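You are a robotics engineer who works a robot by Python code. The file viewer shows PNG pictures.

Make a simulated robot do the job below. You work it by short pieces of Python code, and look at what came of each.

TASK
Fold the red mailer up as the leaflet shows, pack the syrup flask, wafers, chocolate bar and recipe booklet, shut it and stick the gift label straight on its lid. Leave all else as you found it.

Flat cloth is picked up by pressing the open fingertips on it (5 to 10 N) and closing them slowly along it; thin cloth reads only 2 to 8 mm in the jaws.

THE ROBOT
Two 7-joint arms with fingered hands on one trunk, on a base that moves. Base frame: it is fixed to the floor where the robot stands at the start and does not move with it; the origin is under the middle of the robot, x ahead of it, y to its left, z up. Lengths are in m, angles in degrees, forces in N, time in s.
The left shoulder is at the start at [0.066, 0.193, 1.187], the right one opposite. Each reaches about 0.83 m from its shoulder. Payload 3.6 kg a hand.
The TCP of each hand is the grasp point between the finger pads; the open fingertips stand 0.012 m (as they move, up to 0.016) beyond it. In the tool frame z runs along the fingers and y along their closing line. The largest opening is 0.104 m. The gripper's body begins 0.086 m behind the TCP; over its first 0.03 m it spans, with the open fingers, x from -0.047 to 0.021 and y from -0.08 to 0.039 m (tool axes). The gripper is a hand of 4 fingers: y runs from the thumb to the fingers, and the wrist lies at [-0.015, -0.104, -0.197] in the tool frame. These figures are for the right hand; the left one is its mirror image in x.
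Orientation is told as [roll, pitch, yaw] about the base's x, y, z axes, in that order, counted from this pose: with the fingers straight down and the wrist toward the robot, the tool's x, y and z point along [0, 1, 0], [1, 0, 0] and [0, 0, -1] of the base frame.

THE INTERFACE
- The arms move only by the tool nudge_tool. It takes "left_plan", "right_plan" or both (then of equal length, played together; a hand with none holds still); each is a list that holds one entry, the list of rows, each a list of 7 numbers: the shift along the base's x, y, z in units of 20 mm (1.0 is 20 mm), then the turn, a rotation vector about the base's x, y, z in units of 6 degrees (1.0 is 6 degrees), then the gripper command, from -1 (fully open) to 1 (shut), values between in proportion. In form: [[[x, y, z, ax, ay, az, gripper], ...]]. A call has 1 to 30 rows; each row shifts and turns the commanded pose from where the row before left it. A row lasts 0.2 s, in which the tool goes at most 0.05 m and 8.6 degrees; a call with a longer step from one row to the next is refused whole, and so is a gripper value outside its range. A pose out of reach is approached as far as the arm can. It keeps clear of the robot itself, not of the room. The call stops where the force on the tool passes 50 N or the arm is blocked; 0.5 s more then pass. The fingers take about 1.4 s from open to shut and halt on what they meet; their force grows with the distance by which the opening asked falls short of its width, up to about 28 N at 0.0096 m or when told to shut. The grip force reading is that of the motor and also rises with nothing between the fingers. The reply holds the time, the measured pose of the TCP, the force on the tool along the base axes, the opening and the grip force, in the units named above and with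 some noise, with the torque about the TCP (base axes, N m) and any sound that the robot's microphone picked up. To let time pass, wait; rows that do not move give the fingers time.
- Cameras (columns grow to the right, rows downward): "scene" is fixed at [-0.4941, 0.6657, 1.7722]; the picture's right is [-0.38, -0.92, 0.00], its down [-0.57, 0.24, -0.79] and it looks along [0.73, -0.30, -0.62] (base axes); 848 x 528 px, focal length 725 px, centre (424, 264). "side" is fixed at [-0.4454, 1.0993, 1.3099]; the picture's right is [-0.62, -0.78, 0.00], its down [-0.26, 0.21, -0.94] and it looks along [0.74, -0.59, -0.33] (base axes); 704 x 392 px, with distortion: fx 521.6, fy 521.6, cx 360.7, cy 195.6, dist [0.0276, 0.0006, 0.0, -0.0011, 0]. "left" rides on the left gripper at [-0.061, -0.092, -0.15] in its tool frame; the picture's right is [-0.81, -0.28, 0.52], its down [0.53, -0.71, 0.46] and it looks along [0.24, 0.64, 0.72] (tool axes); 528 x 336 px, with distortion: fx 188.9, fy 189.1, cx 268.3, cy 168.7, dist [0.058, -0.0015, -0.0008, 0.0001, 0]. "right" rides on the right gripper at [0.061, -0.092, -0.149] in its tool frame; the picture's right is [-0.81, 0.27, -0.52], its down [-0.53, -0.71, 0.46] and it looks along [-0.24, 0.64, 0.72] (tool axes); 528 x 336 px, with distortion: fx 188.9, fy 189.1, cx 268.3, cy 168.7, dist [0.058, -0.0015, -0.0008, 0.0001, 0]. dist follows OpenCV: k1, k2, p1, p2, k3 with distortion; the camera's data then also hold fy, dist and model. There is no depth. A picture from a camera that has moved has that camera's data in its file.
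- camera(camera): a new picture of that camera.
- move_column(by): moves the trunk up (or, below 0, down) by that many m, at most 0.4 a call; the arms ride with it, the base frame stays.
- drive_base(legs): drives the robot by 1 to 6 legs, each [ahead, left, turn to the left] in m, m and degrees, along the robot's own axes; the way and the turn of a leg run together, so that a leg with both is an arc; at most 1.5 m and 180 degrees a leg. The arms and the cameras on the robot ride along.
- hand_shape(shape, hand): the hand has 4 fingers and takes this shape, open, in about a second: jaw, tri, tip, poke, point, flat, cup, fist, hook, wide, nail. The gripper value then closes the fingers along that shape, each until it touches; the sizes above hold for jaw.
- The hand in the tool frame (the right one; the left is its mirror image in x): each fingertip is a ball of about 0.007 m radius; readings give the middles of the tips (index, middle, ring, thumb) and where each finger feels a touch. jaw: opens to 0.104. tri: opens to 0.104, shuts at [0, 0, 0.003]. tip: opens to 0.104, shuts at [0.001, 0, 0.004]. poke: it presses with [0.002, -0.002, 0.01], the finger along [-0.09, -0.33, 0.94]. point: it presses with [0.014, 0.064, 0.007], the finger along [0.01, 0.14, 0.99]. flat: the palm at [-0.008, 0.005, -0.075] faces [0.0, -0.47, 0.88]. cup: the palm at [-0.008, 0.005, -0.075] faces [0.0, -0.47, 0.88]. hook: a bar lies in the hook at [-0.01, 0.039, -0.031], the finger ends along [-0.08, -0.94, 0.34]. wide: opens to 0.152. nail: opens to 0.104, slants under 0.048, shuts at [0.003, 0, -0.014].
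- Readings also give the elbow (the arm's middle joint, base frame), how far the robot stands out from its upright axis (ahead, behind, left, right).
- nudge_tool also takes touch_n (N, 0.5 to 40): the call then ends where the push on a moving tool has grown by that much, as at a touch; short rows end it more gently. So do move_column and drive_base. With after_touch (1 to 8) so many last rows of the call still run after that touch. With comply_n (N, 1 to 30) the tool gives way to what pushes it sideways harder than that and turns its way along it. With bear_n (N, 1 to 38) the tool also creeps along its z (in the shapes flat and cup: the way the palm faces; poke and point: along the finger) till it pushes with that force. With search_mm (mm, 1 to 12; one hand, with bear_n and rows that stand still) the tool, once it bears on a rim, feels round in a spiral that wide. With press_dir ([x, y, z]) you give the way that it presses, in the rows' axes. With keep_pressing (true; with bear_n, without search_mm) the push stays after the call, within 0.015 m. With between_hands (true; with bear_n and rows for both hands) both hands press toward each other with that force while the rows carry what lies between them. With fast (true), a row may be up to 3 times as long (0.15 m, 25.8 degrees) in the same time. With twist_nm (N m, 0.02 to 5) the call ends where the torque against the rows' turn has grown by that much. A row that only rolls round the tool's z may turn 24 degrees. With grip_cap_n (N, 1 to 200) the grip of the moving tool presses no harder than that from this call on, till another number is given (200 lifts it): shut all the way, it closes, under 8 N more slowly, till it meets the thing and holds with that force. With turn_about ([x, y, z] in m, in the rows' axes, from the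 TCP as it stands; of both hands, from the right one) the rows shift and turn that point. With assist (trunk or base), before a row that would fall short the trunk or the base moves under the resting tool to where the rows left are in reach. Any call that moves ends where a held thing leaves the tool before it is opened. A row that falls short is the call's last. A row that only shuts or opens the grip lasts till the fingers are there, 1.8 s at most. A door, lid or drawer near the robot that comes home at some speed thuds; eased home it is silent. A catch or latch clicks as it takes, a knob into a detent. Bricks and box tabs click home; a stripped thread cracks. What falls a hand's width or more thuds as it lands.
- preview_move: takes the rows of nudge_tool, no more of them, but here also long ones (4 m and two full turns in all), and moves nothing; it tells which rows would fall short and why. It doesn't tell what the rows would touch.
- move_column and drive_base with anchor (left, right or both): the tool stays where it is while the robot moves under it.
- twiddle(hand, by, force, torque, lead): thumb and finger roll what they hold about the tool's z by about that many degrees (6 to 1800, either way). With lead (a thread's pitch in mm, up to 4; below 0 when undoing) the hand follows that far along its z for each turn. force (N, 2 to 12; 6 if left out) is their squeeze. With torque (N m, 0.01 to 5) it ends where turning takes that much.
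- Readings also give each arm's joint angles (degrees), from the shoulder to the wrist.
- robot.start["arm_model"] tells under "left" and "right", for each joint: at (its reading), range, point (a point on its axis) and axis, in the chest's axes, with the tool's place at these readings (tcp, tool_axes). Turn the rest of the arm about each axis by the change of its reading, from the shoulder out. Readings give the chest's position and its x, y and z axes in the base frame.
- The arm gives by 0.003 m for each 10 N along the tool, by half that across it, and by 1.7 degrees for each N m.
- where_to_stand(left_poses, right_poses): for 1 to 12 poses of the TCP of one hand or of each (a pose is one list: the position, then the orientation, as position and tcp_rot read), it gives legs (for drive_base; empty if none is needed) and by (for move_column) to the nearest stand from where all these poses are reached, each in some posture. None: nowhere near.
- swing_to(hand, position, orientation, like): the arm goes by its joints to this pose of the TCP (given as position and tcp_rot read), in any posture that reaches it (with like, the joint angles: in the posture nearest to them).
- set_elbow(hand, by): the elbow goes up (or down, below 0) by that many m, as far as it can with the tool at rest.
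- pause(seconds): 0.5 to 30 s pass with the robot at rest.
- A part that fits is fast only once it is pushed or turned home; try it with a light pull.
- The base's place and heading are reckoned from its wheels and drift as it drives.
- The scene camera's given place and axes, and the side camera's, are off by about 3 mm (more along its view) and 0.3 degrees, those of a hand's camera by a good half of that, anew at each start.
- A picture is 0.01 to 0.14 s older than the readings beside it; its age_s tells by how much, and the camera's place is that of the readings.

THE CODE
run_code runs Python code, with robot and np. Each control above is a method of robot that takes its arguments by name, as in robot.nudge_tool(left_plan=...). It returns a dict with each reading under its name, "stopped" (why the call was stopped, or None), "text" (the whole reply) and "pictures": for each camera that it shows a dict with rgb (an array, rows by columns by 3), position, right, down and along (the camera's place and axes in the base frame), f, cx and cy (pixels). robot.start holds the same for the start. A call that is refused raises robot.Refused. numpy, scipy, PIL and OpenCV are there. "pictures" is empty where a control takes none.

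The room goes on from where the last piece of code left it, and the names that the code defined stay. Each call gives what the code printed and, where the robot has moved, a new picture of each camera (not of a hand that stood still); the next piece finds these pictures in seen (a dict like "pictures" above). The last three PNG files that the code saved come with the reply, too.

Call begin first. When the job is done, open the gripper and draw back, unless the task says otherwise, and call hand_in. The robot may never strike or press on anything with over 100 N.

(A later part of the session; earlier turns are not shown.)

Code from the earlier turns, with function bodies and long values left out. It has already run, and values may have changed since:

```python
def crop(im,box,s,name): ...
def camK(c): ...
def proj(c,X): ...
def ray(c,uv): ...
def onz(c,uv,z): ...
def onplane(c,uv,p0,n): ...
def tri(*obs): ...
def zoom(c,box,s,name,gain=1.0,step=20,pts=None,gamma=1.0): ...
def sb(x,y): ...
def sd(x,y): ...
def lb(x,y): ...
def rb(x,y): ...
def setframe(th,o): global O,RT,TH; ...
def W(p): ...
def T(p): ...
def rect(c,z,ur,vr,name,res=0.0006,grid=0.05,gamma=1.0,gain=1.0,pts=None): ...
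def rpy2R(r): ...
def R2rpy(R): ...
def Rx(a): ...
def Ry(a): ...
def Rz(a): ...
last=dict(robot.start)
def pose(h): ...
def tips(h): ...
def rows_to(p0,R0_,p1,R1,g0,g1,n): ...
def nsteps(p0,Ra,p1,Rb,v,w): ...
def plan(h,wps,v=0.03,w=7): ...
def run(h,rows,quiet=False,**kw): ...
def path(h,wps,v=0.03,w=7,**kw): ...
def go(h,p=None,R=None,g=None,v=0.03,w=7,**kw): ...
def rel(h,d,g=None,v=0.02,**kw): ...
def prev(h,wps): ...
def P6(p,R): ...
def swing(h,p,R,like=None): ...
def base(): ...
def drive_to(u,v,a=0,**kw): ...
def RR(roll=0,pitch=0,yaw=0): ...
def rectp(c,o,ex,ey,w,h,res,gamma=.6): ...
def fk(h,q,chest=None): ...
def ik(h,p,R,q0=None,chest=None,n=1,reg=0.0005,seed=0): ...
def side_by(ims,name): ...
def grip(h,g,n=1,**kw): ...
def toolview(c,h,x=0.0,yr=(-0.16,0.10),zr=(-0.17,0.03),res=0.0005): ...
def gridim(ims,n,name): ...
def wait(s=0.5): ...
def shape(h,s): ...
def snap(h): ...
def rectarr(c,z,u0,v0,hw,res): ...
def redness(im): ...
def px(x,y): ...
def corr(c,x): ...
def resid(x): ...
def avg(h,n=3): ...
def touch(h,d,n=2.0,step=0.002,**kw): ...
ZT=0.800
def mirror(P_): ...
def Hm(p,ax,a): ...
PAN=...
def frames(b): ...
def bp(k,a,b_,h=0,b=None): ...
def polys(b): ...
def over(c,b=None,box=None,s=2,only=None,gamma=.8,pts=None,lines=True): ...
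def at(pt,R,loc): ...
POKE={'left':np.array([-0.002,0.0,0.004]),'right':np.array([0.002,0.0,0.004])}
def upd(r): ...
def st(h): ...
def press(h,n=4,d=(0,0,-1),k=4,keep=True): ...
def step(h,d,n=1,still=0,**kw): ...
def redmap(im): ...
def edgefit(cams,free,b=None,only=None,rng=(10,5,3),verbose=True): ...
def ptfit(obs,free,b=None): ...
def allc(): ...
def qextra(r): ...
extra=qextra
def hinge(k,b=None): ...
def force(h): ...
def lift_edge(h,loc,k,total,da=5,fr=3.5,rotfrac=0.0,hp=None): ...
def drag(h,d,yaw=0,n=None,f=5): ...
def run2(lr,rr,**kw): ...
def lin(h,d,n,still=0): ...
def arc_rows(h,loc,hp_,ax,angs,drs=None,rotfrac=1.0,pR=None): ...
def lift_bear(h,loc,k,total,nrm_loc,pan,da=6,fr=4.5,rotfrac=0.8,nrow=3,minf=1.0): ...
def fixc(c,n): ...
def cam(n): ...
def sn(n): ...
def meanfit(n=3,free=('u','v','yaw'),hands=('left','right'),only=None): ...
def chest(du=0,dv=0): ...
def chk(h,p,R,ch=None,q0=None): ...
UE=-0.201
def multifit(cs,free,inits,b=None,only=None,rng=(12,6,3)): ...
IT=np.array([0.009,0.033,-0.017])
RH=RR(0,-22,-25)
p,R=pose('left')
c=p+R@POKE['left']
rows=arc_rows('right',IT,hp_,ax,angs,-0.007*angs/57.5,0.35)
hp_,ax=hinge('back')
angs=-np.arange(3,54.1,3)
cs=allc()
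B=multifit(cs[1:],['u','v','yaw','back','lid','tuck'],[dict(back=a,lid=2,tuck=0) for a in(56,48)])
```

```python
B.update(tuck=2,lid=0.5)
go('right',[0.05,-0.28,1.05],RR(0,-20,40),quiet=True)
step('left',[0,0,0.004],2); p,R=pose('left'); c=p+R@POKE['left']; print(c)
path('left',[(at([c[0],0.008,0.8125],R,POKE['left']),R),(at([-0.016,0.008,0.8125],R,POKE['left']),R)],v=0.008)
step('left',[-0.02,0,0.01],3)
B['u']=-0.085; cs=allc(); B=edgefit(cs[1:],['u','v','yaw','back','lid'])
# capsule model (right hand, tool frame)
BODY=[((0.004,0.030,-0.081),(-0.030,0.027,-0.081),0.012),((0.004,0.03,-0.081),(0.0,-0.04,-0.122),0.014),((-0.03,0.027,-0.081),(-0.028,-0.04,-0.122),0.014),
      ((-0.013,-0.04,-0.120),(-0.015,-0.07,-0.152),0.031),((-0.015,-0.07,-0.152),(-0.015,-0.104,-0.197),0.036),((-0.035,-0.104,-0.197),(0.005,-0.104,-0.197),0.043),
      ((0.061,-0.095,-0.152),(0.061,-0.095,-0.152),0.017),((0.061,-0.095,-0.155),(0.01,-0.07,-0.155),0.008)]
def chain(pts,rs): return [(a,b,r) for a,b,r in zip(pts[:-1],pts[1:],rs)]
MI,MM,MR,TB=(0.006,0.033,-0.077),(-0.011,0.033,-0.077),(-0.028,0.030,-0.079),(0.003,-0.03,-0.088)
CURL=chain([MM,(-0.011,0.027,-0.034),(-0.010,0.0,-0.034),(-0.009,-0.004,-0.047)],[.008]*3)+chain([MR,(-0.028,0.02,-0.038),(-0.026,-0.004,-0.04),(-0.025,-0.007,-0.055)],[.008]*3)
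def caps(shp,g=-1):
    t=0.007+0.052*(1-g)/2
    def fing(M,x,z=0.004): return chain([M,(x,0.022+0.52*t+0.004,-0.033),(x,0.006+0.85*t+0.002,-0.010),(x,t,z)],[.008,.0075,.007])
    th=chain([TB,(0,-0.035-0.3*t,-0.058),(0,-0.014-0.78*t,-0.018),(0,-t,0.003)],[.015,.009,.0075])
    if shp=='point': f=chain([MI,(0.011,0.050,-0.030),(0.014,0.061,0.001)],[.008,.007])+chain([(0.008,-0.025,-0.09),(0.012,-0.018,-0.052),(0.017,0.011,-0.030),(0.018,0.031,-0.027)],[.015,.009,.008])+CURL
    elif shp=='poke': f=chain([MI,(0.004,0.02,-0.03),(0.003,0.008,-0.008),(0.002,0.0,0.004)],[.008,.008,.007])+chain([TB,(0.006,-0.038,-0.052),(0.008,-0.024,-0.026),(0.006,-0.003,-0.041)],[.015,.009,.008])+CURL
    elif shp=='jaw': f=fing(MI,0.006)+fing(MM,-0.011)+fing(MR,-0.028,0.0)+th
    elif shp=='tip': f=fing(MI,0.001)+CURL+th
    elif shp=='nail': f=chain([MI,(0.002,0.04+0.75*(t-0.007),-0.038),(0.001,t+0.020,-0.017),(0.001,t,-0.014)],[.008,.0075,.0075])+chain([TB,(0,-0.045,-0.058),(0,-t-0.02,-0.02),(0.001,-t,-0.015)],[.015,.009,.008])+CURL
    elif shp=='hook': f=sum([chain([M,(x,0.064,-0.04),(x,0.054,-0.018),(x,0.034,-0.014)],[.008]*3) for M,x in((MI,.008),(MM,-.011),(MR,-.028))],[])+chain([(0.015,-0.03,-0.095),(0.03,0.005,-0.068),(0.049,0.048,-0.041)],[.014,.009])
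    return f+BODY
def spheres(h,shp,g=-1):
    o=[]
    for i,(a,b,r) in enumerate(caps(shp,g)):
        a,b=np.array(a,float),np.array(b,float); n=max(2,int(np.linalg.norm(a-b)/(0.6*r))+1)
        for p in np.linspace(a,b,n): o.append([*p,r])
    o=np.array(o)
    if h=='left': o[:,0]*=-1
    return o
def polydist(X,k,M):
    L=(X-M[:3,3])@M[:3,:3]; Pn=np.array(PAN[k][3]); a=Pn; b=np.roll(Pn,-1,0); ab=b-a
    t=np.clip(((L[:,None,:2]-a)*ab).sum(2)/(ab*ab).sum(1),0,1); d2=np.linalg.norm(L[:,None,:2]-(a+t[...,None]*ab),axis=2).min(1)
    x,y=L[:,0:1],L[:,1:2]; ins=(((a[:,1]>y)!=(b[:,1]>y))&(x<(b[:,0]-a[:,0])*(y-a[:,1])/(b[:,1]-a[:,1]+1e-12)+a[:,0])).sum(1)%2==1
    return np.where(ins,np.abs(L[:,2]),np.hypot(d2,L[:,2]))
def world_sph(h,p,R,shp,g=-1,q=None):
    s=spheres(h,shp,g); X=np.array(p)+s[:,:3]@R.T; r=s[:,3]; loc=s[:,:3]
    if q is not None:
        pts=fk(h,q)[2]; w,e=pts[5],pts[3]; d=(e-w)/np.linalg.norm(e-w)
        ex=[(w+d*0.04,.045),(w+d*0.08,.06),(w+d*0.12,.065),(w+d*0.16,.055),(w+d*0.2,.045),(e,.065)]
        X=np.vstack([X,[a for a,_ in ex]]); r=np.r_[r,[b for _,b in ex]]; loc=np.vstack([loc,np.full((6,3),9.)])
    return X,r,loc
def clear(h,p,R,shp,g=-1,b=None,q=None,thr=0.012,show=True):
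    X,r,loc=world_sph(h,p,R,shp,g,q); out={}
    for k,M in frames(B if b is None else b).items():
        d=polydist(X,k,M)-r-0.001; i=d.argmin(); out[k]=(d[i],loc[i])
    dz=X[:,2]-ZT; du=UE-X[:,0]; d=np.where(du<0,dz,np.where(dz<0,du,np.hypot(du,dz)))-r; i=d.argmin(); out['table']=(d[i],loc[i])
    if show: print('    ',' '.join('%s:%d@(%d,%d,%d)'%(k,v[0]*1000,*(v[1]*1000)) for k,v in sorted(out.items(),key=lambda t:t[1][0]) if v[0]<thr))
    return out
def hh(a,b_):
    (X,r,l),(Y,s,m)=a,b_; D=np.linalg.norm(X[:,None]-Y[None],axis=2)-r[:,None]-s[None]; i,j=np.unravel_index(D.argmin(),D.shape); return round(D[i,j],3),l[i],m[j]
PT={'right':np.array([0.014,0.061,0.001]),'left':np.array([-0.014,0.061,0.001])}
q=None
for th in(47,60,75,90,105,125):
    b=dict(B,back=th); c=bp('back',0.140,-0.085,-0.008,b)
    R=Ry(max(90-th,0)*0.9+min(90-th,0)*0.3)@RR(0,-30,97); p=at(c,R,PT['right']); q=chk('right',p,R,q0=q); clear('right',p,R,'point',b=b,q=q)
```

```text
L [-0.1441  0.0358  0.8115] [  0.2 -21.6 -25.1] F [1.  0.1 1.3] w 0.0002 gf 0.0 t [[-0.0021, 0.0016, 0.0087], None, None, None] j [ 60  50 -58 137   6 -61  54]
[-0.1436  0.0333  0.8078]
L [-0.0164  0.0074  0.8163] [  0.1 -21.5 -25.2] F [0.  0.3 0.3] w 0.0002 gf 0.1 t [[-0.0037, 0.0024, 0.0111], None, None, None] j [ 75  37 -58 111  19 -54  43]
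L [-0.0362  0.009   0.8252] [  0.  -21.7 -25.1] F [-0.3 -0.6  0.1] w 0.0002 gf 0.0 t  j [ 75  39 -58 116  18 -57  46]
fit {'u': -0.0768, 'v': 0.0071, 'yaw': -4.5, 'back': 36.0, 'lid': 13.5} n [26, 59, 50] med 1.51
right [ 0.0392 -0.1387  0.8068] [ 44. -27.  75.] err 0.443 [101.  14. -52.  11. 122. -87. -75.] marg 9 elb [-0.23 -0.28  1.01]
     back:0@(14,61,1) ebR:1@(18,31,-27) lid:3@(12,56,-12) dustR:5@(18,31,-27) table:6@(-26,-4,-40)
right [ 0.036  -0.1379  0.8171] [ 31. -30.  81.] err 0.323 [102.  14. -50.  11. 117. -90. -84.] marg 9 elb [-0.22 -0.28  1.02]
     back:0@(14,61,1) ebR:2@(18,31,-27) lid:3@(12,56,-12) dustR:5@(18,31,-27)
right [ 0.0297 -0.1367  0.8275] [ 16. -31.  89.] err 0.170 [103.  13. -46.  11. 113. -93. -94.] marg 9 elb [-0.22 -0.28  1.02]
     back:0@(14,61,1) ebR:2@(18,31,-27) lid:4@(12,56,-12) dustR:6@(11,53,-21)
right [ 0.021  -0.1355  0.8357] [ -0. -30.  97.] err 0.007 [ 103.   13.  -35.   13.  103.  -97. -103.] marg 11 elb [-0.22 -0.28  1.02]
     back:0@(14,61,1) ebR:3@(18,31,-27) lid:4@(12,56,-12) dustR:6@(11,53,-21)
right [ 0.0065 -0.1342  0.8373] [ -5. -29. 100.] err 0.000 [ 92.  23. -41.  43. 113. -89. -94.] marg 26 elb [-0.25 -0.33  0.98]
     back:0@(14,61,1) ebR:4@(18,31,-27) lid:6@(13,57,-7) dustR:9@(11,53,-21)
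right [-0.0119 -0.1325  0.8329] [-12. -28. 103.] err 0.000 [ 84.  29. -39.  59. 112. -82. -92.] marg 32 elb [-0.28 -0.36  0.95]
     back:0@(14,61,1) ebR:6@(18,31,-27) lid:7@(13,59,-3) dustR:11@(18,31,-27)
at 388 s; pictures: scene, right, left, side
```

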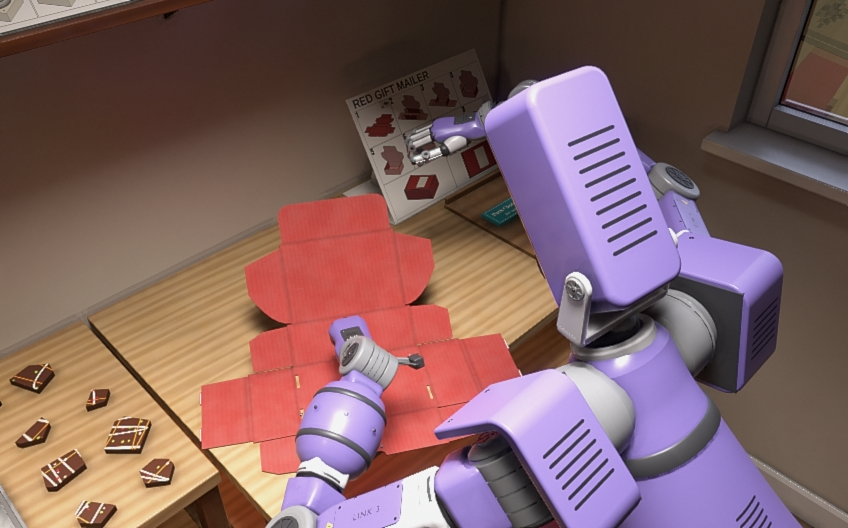

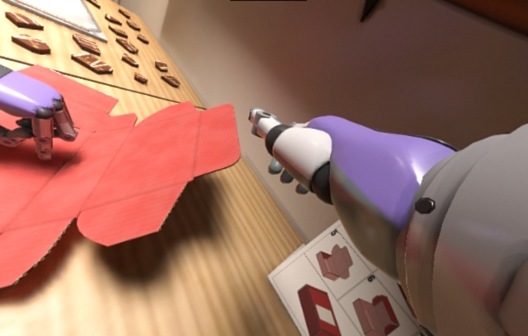

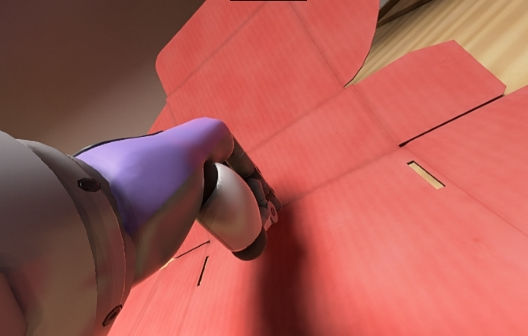

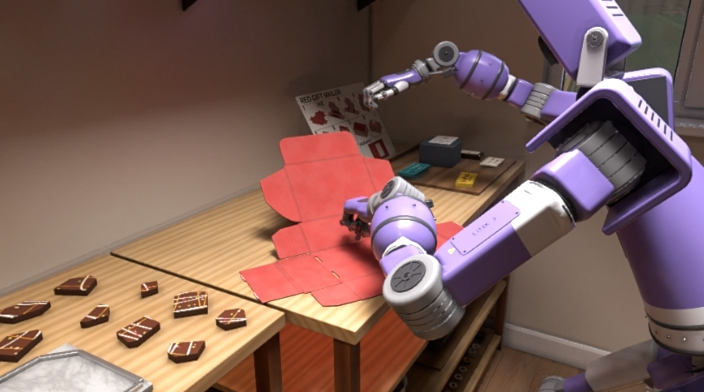

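```python
cs=allc()
B.update(back=47,lid=0.5,tuck=2)
B=ptfit([(cs[2],'inL',(.071,.278),(202,385)),(cs[2],'inL',(-.071,.278),(203,448)),(cs[2],'inR',(.071,-.278),(501,334))],['u','v','yaw'])
B=edgefit(cs,['u','v','yaw','back','lid'])
side_by([over(cs[2],box=(180,180,560,500),s=2.2),over(cs[3],box=(220,60,540,360),s=2.4)],'a.png')
def BR(): return Rz(B['yaw'])
q=None
for th in(47,60,75,90,105,125):
    b=dict(B,back=th); c=bp('back',0.140,-0.085,-0.008,b)
    R=BR()@Ry(max(90-th,0)*0.9+min(90-th,0)*0.3)@RR(0,-30,97); p=at(c,R,PT['right']); q=chk('right',p,R,q0=q); clear('right',p,R,'point',b=b,q=q)
```

```text
fit {'u': -0.0882, 'v': 0.0302, 'yaw': -31.0} res [ 0.5 -0.3 -0.5  0.5  0.1 -0.3]
fit {'u': -0.0864, 'v': 0.0316, 'yaw': -30.5, 'back': 44.5, 'lid': 3.4} n [68, 111, 182, 155] med 0.50
right [-0.0497 -0.1482  0.8068] [ 44. -27.  44.] err 0.000 [ 65.  29. -20.  66. 109. -76. -44.] marg 39 elb [-0.34 -0.37  0.89]
     ebR:0@(18,31,-27) back:0@(14,61,1) lid:2@(12,54,-16) dustR:3@(11,50,-30) table:6@(-26,-4,-40)
right [-0.0525 -0.1466  0.8171] [ 31. -30.  51.] err 0.000 [ 63.  32. -20.  77. 105. -71. -46.] marg 44 elb [-0.36 -0.38  0.88]
     ebR:0@(18,31,-27) back:0@(14,61,1) lid:2@(12,54,-16) dustR:4@(11,53,-21)
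right [-0.058  -0.1433  0.8275] [ 16. -31.  59.] err 0.000 [ 60.  35. -20.  89. 100. -64. -48.] marg 50 elb [-0.37 -0.4   0.89]
     ebR:0@(18,31,-27) back:0@(14,61,1) lid:3@(12,54,-16) dustR:4@(18,31,-27)
right [-0.0655 -0.1389  0.8357] [  0. -30.  66.] err 0.000 [ 57.  39. -22. 100.  93. -57. -49.] marg 43 elb [-0.39 -0.42  0.89]
     ebR:0@(18,31,-27) back:0@(14,61,1) lid:3@(12,54,-16) dustR:4@(18,31,-27)
right [-0.0781 -0.1315  0.8373] [ -5. -29.  69.] err 0.000 [ 55.  42. -23. 106.  89. -53. -48.] marg 37 elb [-0.4  -0.43  0.89]
     back:0@(14,61,1) ebR:1@(18,31,-27) lid:5@(12,56,-12) dustR:6@(18,31,-27)
right [-0.094  -0.1221  0.8329] [-12. -28.  72.] err 0.000 [ 52.  45. -27. 113.  84. -47. -46.] marg 30 elb [-0.42 -0.44  0.9 ]
     back:0@(14,61,1) ebR:2@(17,11,-30) lid:7@(13,57,-7) dustR:8@(18,31,-27)
at 388 s; pictures: a.png
```

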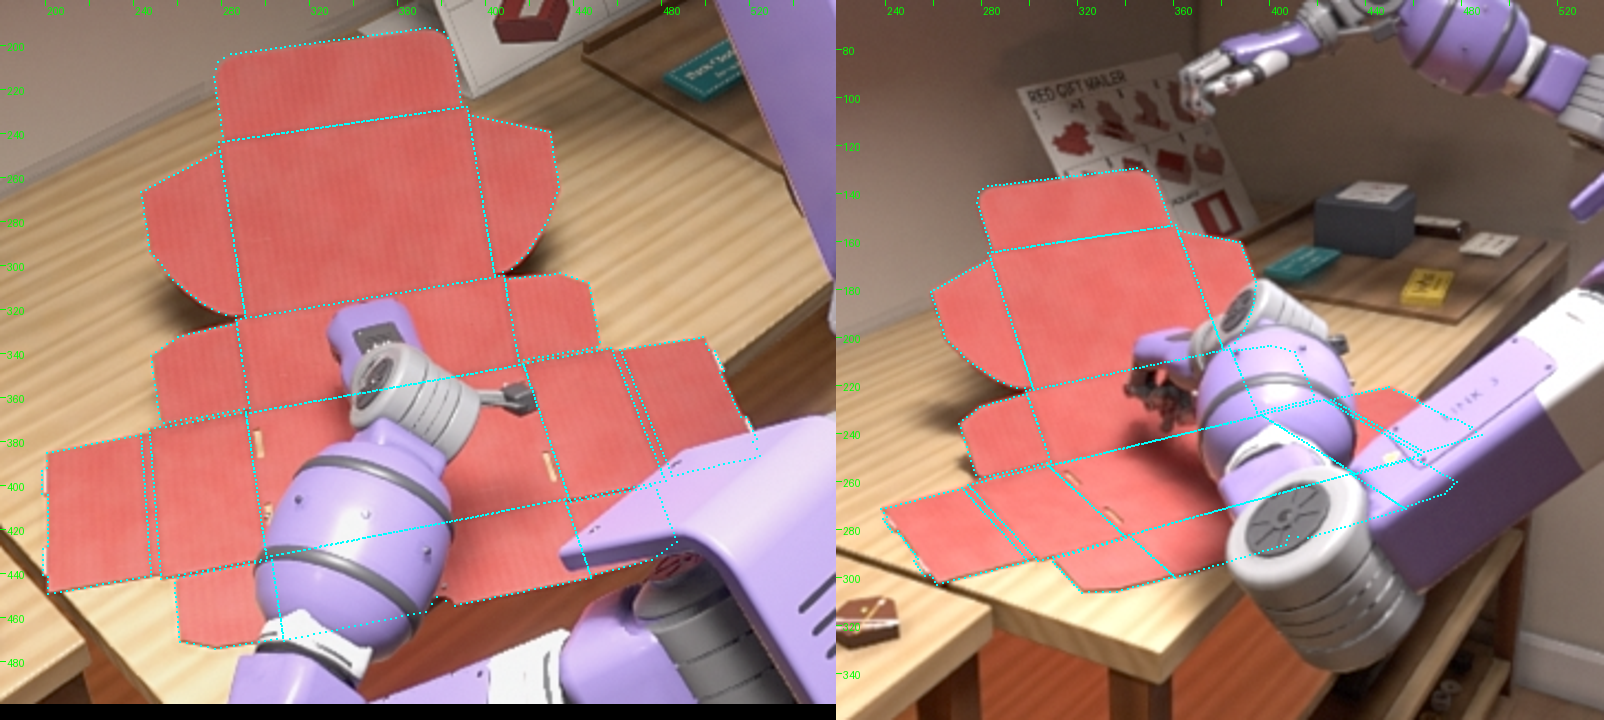

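```python
RH=BR()@RR(0,-22,-20); c=bp('base',-0.036,-0.06); qL=chk('left',at(c+[0,0,0.008],RH,POKE['left']),RH); clear('left',at(c+[0,0,0.008],RH,POKE['left']),RH,'poke',b=dict(B,back=128,lid=3),q=qL,thr=0.03)
go('left',at(c+[0,0,0.02],RH,POKE['left']),RH,v=0.015,quiet=True); touch('left',[0,0,-0.02],3,0.001); press('left',7)
shape('right','point')
def backpose(th,off=0.008,dv=0):
    b=dict(B,back=th); c=bp('back',0.148,-0.088+dv,-off,b)
    R=BR()@Ry(max(90-th,0)*0.9+min(90-th,0)*0.3)@RR(0,-30,102); return at(c,R,PT['right']),R
p,R=backpose(45,0.014,-0.13)
q=chk('right',p+[0,0,0.06],R); clear('right',p,R,'point',q=q,thr=0.03); clear('right',p+[0,0,0.06],R,'point',q=q,thr=0.03)
p0=np.array([-0.07,-0.33,0.98]); 
path('right',[(p0,RR(10,-25,45)),(p+[-0.02,-0.035,0.06],R),(p+[0,0,0.005],R)],v=0.025)
```

```text
left [-0.1473  0.0006  0.8132] [  0. -22. -51.] err 0.000 [ 62.  51. -52. 128.  40. -42.  17.] marg 15 elb [-0.4   0.38  0.93]
     base:0@(-2,0,4) table:2@(-2,0,4) lid:6@(30,27,-81) front:17@(-8,-24,-26)
  >> stopped in row 17 (left hand): the force on the tool changed by as much as was asked; the commanded pose now lies on the row's line, as far along as the tool got
L [-0.1479  0.0012  0.8119] [  0.2 -21.8 -50.3] F [-0.2  0.2  1. ] w 0.0002 gf 0.1 t [[-0.0016, -0.001, 0.0095], None, None, None] j [ 73  54 -66 128  34 -37  28]
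L [-0.1476  0.0008  0.8118] [  0.2 -22.2 -50.5] F [-0.3  0.8  5.6] w 0.0002 gf 0.1 t [[-0.0053, 0.0032, 0.0111], None, None, None] j [ 72  54 -66 128  33 -37  28]
point [[0.014, 0.0625, -0.0003], [-0.0083, -0.0074, -0.0567], [-0.0256, -0.0102, -0.0637], [0.0169, 0.0307, -0.0265]] 0.0962
right [-0.1047 -0.268   0.8637] [ 47. -30.  47.] err 0.000 [ 62.  44. -14.  68. 125. -89. -45.] marg 25 elb [-0.38 -0.44  0.92]
     table:0@(-26,-4,-40) ebR:27@(14,61,1)
     
R [-0.1045 -0.2692  0.8095] [ 47.4 -30.   46.9] F [-0.4  0.4  0.1] w 0.0962 gf 0.0 t  j [ 69  49 -42  58 143 -83 -63]
at 400 s; pictures: scene, right, left, side
```

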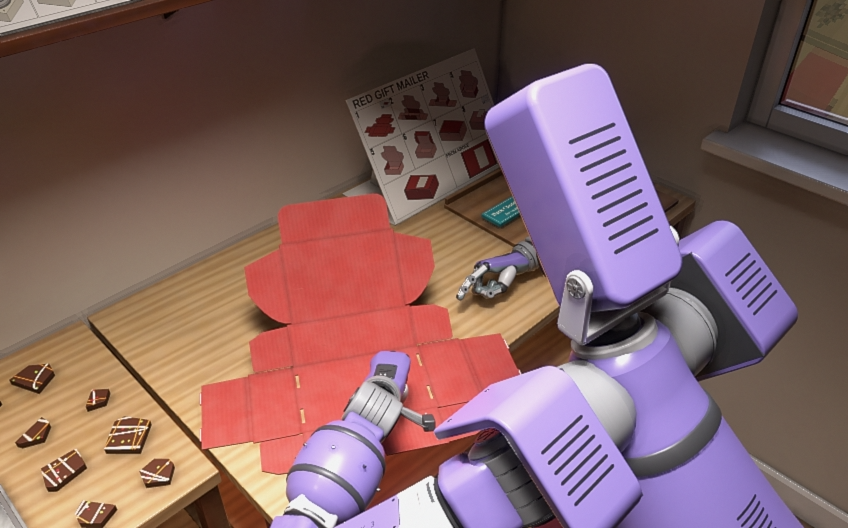

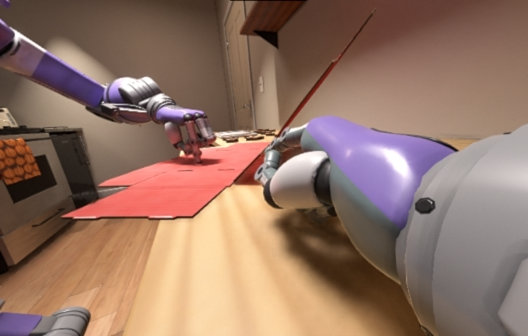

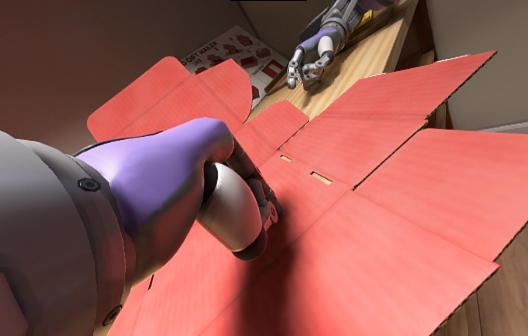

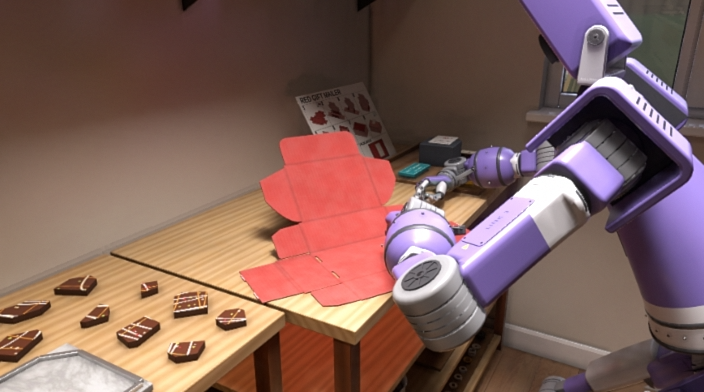

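```python
p,R=backpose(45,0.014); path('right',[(p+[0,0,0.005],R)],v=0.012)
path('right',[backpose(t) for t in (50,55,60,65,70,75,80,85,90,95,100)],v=0.008,w=5); wait(0.5); st('right'); st('left')
cs=allc(); B=multifit(cs[1:],['u','v','yaw','back','lid','ebR'],[dict(back=98,lid=1)])
side_by([over(cs[2],box=(180,180,560,500),s=2.2),over(cs[3],box=(220,60,540,360),s=2.4)],'a.png')
```

```text
R [-0.0386 -0.1539  0.8086] [ 46.6 -29.9  47.1] F [-0.4 -0.6 -0.3] w 0.0 gf 0.1 t  j [ 78  34 -45  52 134 -75 -58]
R [-0.0709 -0.1373  0.8447] [ -3.1 -29.2  72.6] F [ 2.  -0.9 -0.5] w 0.0962 gf 0.1 t [[0.0185, 0.0665, 0.0026], None, None, None] j [ 73  54 -48 101 112 -42 -58]
R [-0.0708 -0.1376  0.8448] [ -3.1 -29.2  72.6] F [ 2.1 -1.7 -0.6] w 0.0 gf 0.1 t [[0.0193, 0.0674, 0.0049], None, None, None] j [ 73  54 -48 101 112 -42 -59]
L [-0.1472 -0.0008  0.8125] [  0.1 -22.1 -50.4] F [-0.8 -0.1  7.8] w 0.0002 gf 0.1 t [[-0.0074, -0.0098, 0.0064], None, None, None] j [ 73  54 -66 128  34 -37  28]
fit {'u': -0.0897, 'v': 0.033, 'yaw': -31.6, 'back': 95.1, 'lid': 6.1, 'ebR': -1.7} n [172, 169, 145] med 0.42
at 407 s; pictures: scene, right, side, a.png
```

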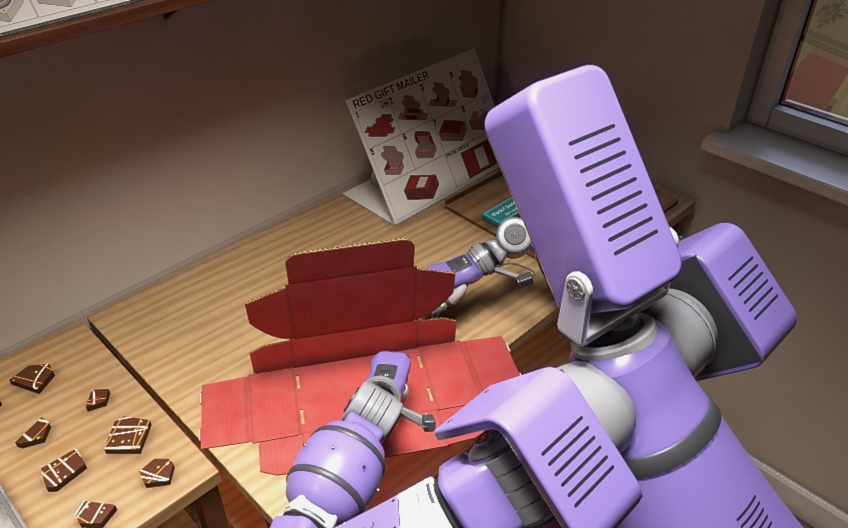

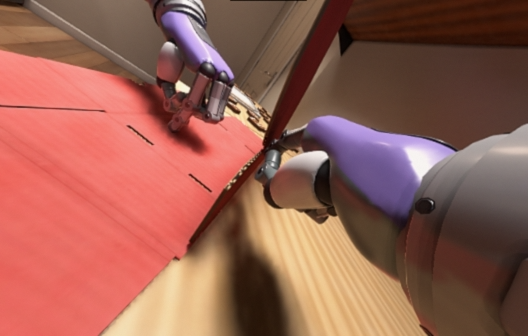

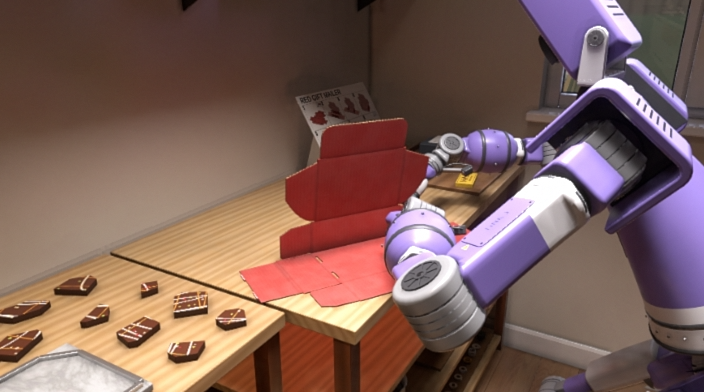

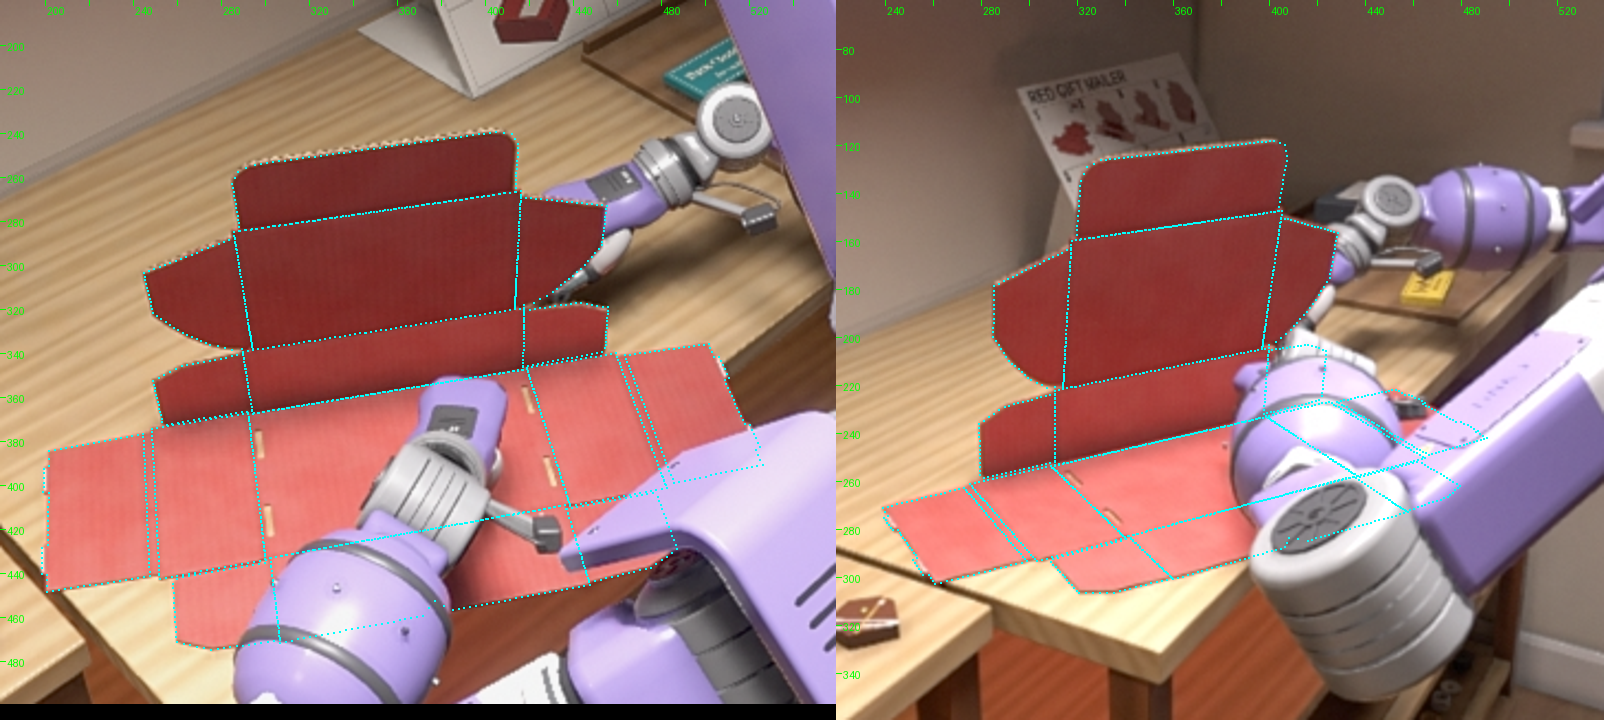

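```python
path('right',[backpose(t) for t in (105,110,115,120,124)],v=0.008,w=5); wait(0.5); st('right'); st('left')
cs=allc(); B=multifit(cs[1:],['u','v','yaw','back','lid'],[dict(back=120,lid=6)])
a=over(cs[1],s=1.5)
path('right',[backpose(t) for t in (115,105,95,85,78)],v=0.008,w=5); wait(1.0); st('right')
cs=allc(); B=multifit(cs[1:],['u','v','yaw','back','lid'],[dict(back=86,lid=2)])
side_by([a,over(cs[1],s=1.5)],'a.png')
```

```text
R [-0.1007 -0.1208  0.8429] [-11.1 -27.5  75.7] F [ 1.8 -1.7  0.9] w 0.0 gf 0.1 t [[0.019, 0.0675, 0.0053], None, None, None] j [ 70  58 -52 112 100 -33 -51]
R [-0.1008 -0.1206  0.8429] [-11.1 -27.5  75.7] F [ 2.1 -1.6  0.6] w 0.0 gf 0.1 t [[0.0195, 0.0695, 0.0037], None, None, None] j [ 70  58 -52 112 100 -33 -51]
L [-0.1474 -0.0006  0.8126] [  0.1 -22.1 -50.4] F [-1.7 -0.1  6.5] w 0.0002 gf 0.0 t [[-0.0062, -0.0093, 0.0071], None, None, None] j [ 73  54 -66 128  34 -37  28]
fit {'u': -0.0901, 'v': 0.0331, 'yaw': -31.7, 'back': 123.4, 'lid': 6.3} n [161, 166, 151] med 0.52
R [-0.0636 -0.1468  0.834 ] [ 12.1 -31.8  64.3] F [ 0.1 -0.4 -0.1] w 0.0 gf 0.0 t  j [ 72  50 -47  89 123 -51 -61]
R [-0.0636 -0.1466  0.834 ] [ 12.1 -31.8  64.3] F [ 0.1 -0.   0.1] w 0.0 gf 0.0 t  j [ 72  50 -47  89 123 -51 -61]
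fit {'u': -0.0894, 'v': 0.0332, 'yaw': -31.6, 'back': 82.3, 'lid': 6.8} n [160, 173, 149] med 0.49
at 413 s; pictures: scene, right, side, a.png
```

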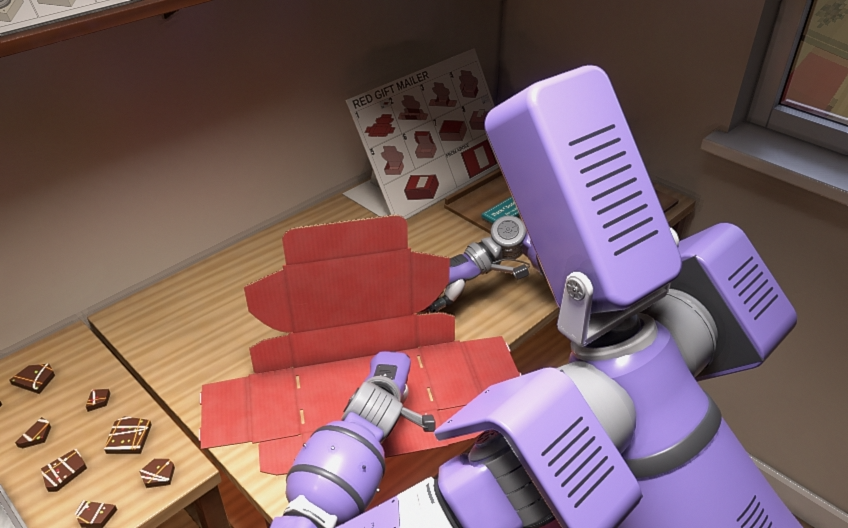

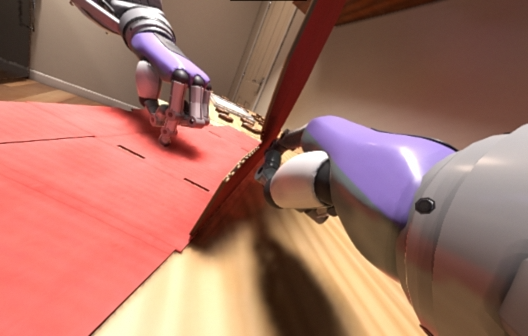

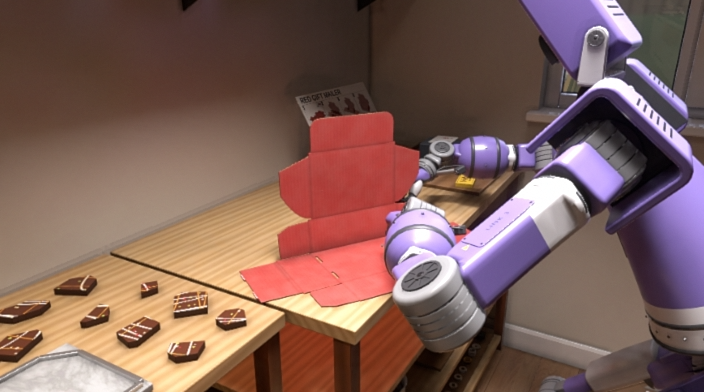

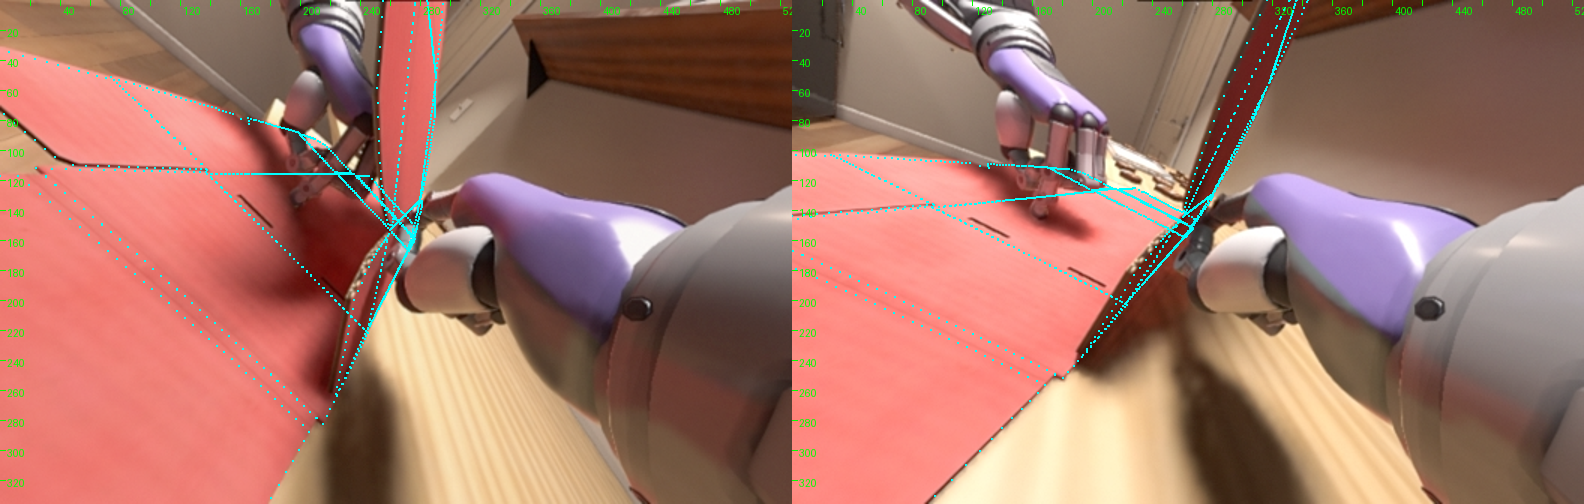

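```python
step('left',[0,0,0.012],2); RH=BR()@RR(0,-26,-18); c=bp('base',-0.046,-0.06); qL=chk('left',at(c+[0,0,0.008],RH,POKE['left']),RH); clear('left',at(c+[0,0,0.008],RH,POKE['left']),RH,'poke',b=dict(B,back=134,lid=6),q=qL,thr=0.03)
go('left',at(c+[0,0,0.018],RH,POKE['left']),RH,v=0.015,quiet=True); touch('left',[0,0,-0.02],3,0.001); press('left',7)
path('right',[backpose(t) for t in (85,95,105,110,115,120,125,130,134)],v=0.008,w=5); wait(0.5); st('right'); st('left')
cs=allc(); B=multifit(cs[1:],['u','v','yaw','back','lid'],[dict(back=133,lid=6)])
path('right',[backpose(t) for t in (125,115,105,95,85,78)],v=0.008,w=5); wait(1.0); st('right')
cs=allc(); B=multifit(cs[1:],['u','v','yaw','back','lid'],[dict(back=90,lid=5)])
```

```text
L [-0.147   0.0019  0.8206] [ -0.  -22.1 -50.5] F [-0.7 -0.2 -0.2] w 0.0002 gf 0.1 t  j [ 74  55 -65 129  35 -38  28]
left [-0.1597  0.0088  0.8131] [ -0. -26. -50.] err 0.000 [ 57.  55. -52. 131.  33. -35.  22.] marg 12 elb [-0.42  0.4   0.93]
     lid:0@(30,27,-81) base:0@(-2,0,4) table:2@(-2,0,4) front:14@(-8,-24,-26) tuck:29@(13,-40,-120)
  >> stopped in row 15 (left hand): the force on the tool changed by as much as was asked; the commanded pose now lies on the row's line, as far along as the tool got
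L [-0.1608  0.0069  0.8123] [ -0.1 -25.7 -50. ] F [-0.6 -0.1  0.7] w 0.0002 gf 0.1 t [[-0.0028, -0.001, 0.0086], None, None, None] j [ 66  58 -63 131  28 -32  31]
L [-0.1602  0.008   0.8118] [  0.1 -25.9 -50. ] F [-0.2  1.1  5.5] w 0.0002 gf 0.0 t [[-0.004, 0.004, 0.0118], None, None, None] j [ 66  58 -63 131  27 -32  31]
R [-0.1061 -0.1157  0.8352] [-14.6 -26.7  76.9] F [ 1.9 -0.6  2.1] w 0.0962 gf 0.0 t [[0.0185, 0.069, 0.0031], None, None, None] j [ 70  59 -53 115  93 -30 -48]
R [-0.1061 -0.1157  0.8351] [-14.5 -26.6  76.9] F [ 2.2 -1.1  1.6] w 0.0001 gf 0.2 t [[0.0194, 0.0687, 0.0047], None, None, None] j [ 70  59 -53 115  94 -30 -48]
L [-0.1611  0.0068  0.8099] [  0.1 -25.9 -50. ] F [0.6 0.3 7.8] w 0.0002 gf 0.0 t [[-0.0027, -0.0006, 0.0077], None, None, None] j [ 66  58 -63 131  27 -31  31]
fit {'u': -0.0904, 'v': 0.0335, 'yaw': -31.9, 'back': 138.1, 'lid': -4.5} n [127, 336, 156] med 1.35
R [-0.0632 -0.1461  0.8376] [ 12.5 -31.6  64.2] F [0.2 0.2 0.1] w 0.0001 gf 0.2 t  j [ 73  50 -46  89 123 -51 -60]
R [-0.0634 -0.1461  0.8378] [ 12.4 -31.6  64.2] F [ 0.  -0.1 -0.2] w 0.0001 gf 0.1 t  j [ 73  50 -46  89 123 -51 -60]
fit {'u': -0.0886, 'v': 0.0323, 'yaw': -31.5, 'back': 95.6, 'lid': 6.0} n [205, 173, 169] med 0.46
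at 426 s; pictures: scene, right, left, side
```

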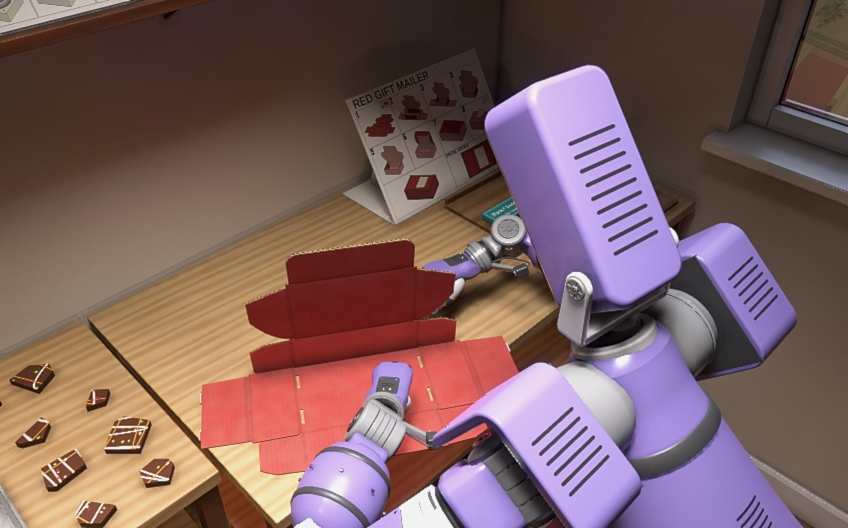

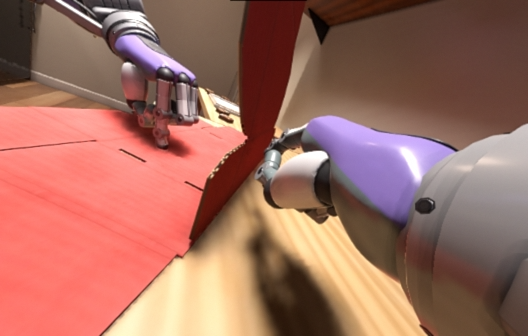

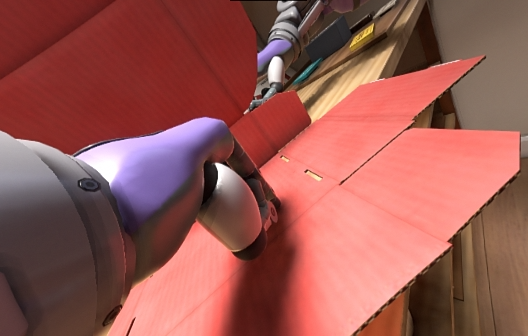

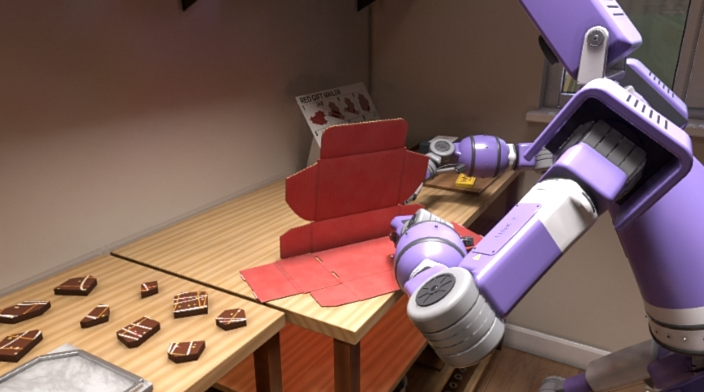

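```python
p,R=backpose(78,0.012,-0.14); path('right',[(p+[0,0,0.02],R),(p+[-0.02,-0.03,0.12],BR()@RR(0,-20,90))],v=0.02)
step('left',[-0.01,0.005,0.04],3); go('left',[-0.17,0.16,0.92],RR(0,-10,-40))
r=upd(robot.drive_base(legs=[[-0.09,0.04,0]])); extra(r); print(base())
cs=allc(); B=edgefit(cs[2:],['u','v','yaw','back','lid','tuck','ebR','dustR']); edgefit(cs[:2],['u','v','yaw'])
from scipy.optimize import minimize
def minclear(h,p,R,shp,g,states,skip=(),S_=None):
    s=spheres(h,shp,g) if S_ is None else S_; X=np.array(p)+s[:,:3]@R.T; m=1
    for Fm in states:
        for k,M in Fm.items():
            if k in skip: continue
            m=min(m,(polydist(X,k,M)-s[:,3]).min())
    return m
states=[frames(dict(B,front=a)) for a in(90,110,133)]
S_=spheres('right','poke'); skip=[k for k in PAN if k not in('front','efR','back','ebR','lid','dustR','tuck')]
res=[]
for u_ in(-0.01,0.005,0.02):
  for yaw in(75,90,100):
    for pit in(0,-15,-25):
      for rol in(-15,0,15):
        R=BR()@Ry(rol)@RR(0,pit,yaw); p=at(bp('base',u_,-0.095,0.008),R,POKE['right']); res.append((round(minclear('right',p,R,'poke',-1,states,skip,S_),4),u_,yaw,pit,rol))
print(sorted(res)[::-1][:12])
```

```text
R [-0.1493 -0.2976  0.9545] [ -0.  -20.2  58.4] F [-0.9  0.1 -0.6] w 0.0001 gf 0.1 t  j [ 59  94 -29 116 135 -43 -55]
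L [-0.1705  0.0127  0.8466] [  0.1 -25.9 -49.6] F [-0.2  0.8 -0.4] w 0.0002 gf 0.1 t  j [ 69  61 -60 137  31 -36  33]
L [-0.1705  0.1593  0.9198] [ -0.1  -9.8 -40.3] F [-0.3  0.  -0.8] w 0.0002 gf 0.0 t  j [ 85  84 -53 137  76 -46  15]
(array([-0.6888,  0.0042]), np.float64(0.5466397395318126))
fit {'u': -0.0895, 'v': 0.033, 'yaw': -31.5, 'back': 95.2, 'lid': 6.4, 'tuck': 2.1, 'ebR': 0.3, 'dustR': -0.3} n [204, 167] med 0.30
fit {'u': -0.0901, 'v': 0.0331, 'yaw': -31.5} n [95, 242] med 0.58
[(np.float64(0.0156), 0.02, 90, -25, -15), (np.float64(0.0142), 0.02, 90, -15, -15), (np.float64(0.013), 0.005, 90, -25, 0), (np.float64(0.0111), 0.02, 100, -25, -15), (np.float64(0.0094), 0.02, 90, 0, -15), (np.float64(0.0086), -0.01, 90, -25, 15), (np.float64(0.008), 0.005, 90, -15, 0), (np.float64(0.0061), 0.02, 100, -15, -15), (np.float64(0.0039), 0.005, 75, 0, 0), (np.float64(0.0038), 0.005, 100, -25, 0), (np.float64(0.0038), 0.005, 100, -25, -15), (np.float64(0.003), 0.02, 75, -25, 0)]
at 434 s; pictures: scene, right, left, side
```

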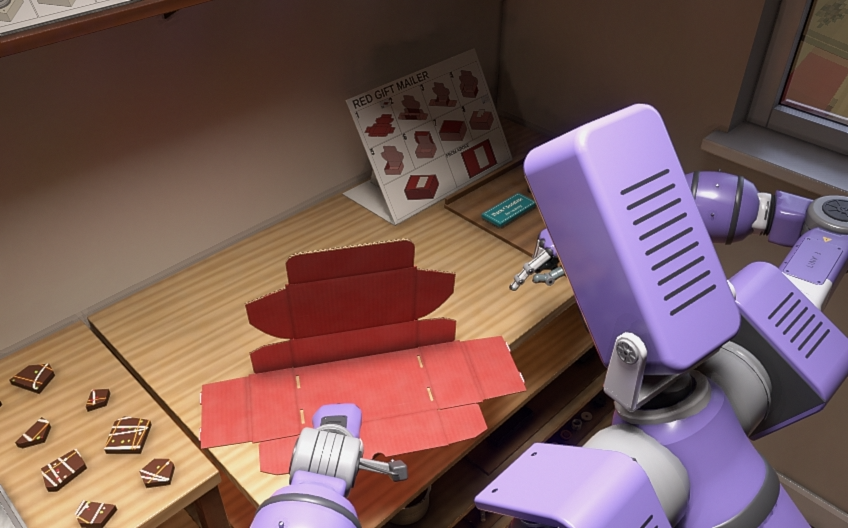

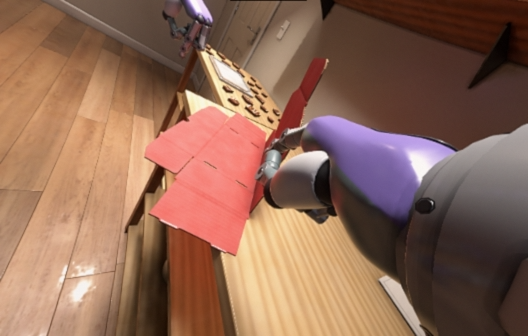

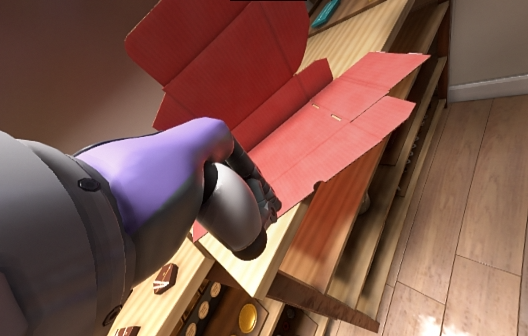

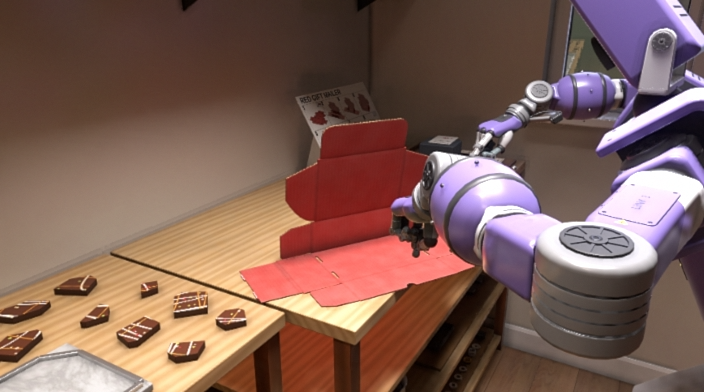

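```python
shape('right','poke')
RHr=BR()@RR(0,-25,90); c=bp('base',0.002,-0.092); pH=at(c+[0,0,0.008],RHr,POKE['right']); qR=chk('right',pH,RHr)
out=BR()@np.array([0,-0.14,0.06])
path('right',[(pH+out,RHr),(pH+[0,0,0.012],RHr)],v=0.02,quiet=True); touch('right',[0,0,-0.02],3,0.001); press('right',8)
shape('left','nail'); grip('left',0.2,quiet=True); wait(0.5); print(last['left_fingertips'])
TH_=np.array(last['left_fingertips'][3])
def frontpose(th,off=0.0085,rad=0.065,v=-0.045):
    b=dict(B,front=th); c=bp('front',-0.0762-rad,v,-off,b)
    R=BR()@RR(0,np.interp(th,[0,15,50,135],[-24,-22,-5,-5]),0); return at(c,R,TH_),R
q=None
for th in(0,15,30,50,70,90,110,132):
    p,R=frontpose(th); q=chk('left',p,R,q0=q); clear('left',p,R,'nail',0.2,b=dict(B,front=th),q=q); print('     hh',hh(world_sph('left',p,R,'nail',0.2,q),world_sph('right',*pose('right'),'poke',q=last['right_joint angles']))[0])
```

```text
poke [[0.0023, 0.0003, 0.0023], [-0.0098, -0.0043, -0.0475], [-0.0254, -0.0069, -0.0548], [0.0062, -0.004, -0.0408]] 0.0001
right [-0.1351 -0.0489  0.8131] [  0. -25.  58.] err 0.000 [ 77.  47. -58. 102.  82. -32. -24.] marg 42 elb [-0.43 -0.4   0.95]
  >> stopped in row 17 (right hand): the force on the tool changed by as much as was asked; the commanded pose now lies on the row's line, as far along as the tool got
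R [-0.1343 -0.0495  0.8114] [ -0.2 -25.2  58.7] F [-0.6  0.4  0.7] w 0.0001 gf 0.0 t [[0.0023, -0.0017, 0.0092], None, None, None] j [ 72  44 -50 101  79 -37 -26]
R [-0.1341 -0.0493  0.811 ] [ -0.2 -25.6  58.7] F [-0.2 -0.3  6.4] w 0.0001 gf 0.1 t [[0.0039, 0.0031, 0.0106], None, None, None] j [ 72  44 -50 101  80 -37 -27]
nail [[-0.0001, 0.0579, 0.0026], [0.0081, -0.0033, -0.0465], [0.0253, -0.0067, -0.0552], [-0.0007, -0.0594, 0.0024]] 0.0985
[[-0.0013, 0.0283, -0.0139], [0.0081, -0.0033, -0.0465], [0.0253, -0.0067, -0.0552], [-0.0011, -0.0291, -0.0148]]
left [-0.205   0.0524  0.7913] [  0. -24. -32.] err 0.000 [ 58.  46. -54. 127.  11. -49.  43.] marg 16 elb [-0.5  0.4  0.9]
     front:-1@(-1,-27,-15) table:7@(-1,27,-14) base:10@(-1,32,-14)
     hh 0.069
left [-0.2051  0.0524  0.8073] [ -0. -22. -32.] err 0.000 [ 61.  45. -53. 129.  16. -54.  41.] marg 15 elb [-0.49  0.4   0.91]
     front:-1@(-1,-27,-15)
     hh 0.067
left [-0.2018  0.0504  0.8197] [ -0. -15. -32.] err 0.000 [ 74.  45. -61. 128.  26. -62.  43.] marg 16 elb [-0.44  0.4   0.94]
     front:-1@(-1,-27,-15)
     hh 0.059
left [-0.1927  0.0449  0.8336] [  0.  -5. -32.] err 0.000 [ 92.  43. -72. 122.  41. -68.  46.] marg 21 elb [-0.39  0.39  0.99]
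     front:-1@(-1,-27,-15)
     hh 0.046
left [-0.1773  0.0354  0.8475] [  0.  -5. -32.] err 0.000 [ 98.  41. -75. 119.  44. -67.  47.] marg 25 elb [-0.38  0.38  1.01]
     front:-1@(-1,-27,-15)
     hh 0.038
left [-0.1588  0.0241  0.8543] [  0.  -5. -32.] err 0.000 [ 99.  38. -75. 114.  45. -67.  45.] marg 29 elb [-0.37  0.37  1.01]
     front:-1@(-1,-27,-15)
     hh 0.033
left [-0.1394  0.0122  0.8533] [  0.  -5. -32.] err 0.000 [100.  34. -74. 109.  46. -66.  43.] marg 35 elb [-0.36  0.35  1.01]
     front:-1@(-1,-27,-15)
     hh 0.028
left [-0.1199  0.0002  0.8433] [  0.  -5. -32.] err 0.000 [ 99.  30. -73. 103.  45. -65.  40.] marg 41 elb [-0.35  0.33  1.  ]
     front:-1@(-1,-27,-15)
     hh 0.024
at 448 s; pictures: scene, right, left, side
```

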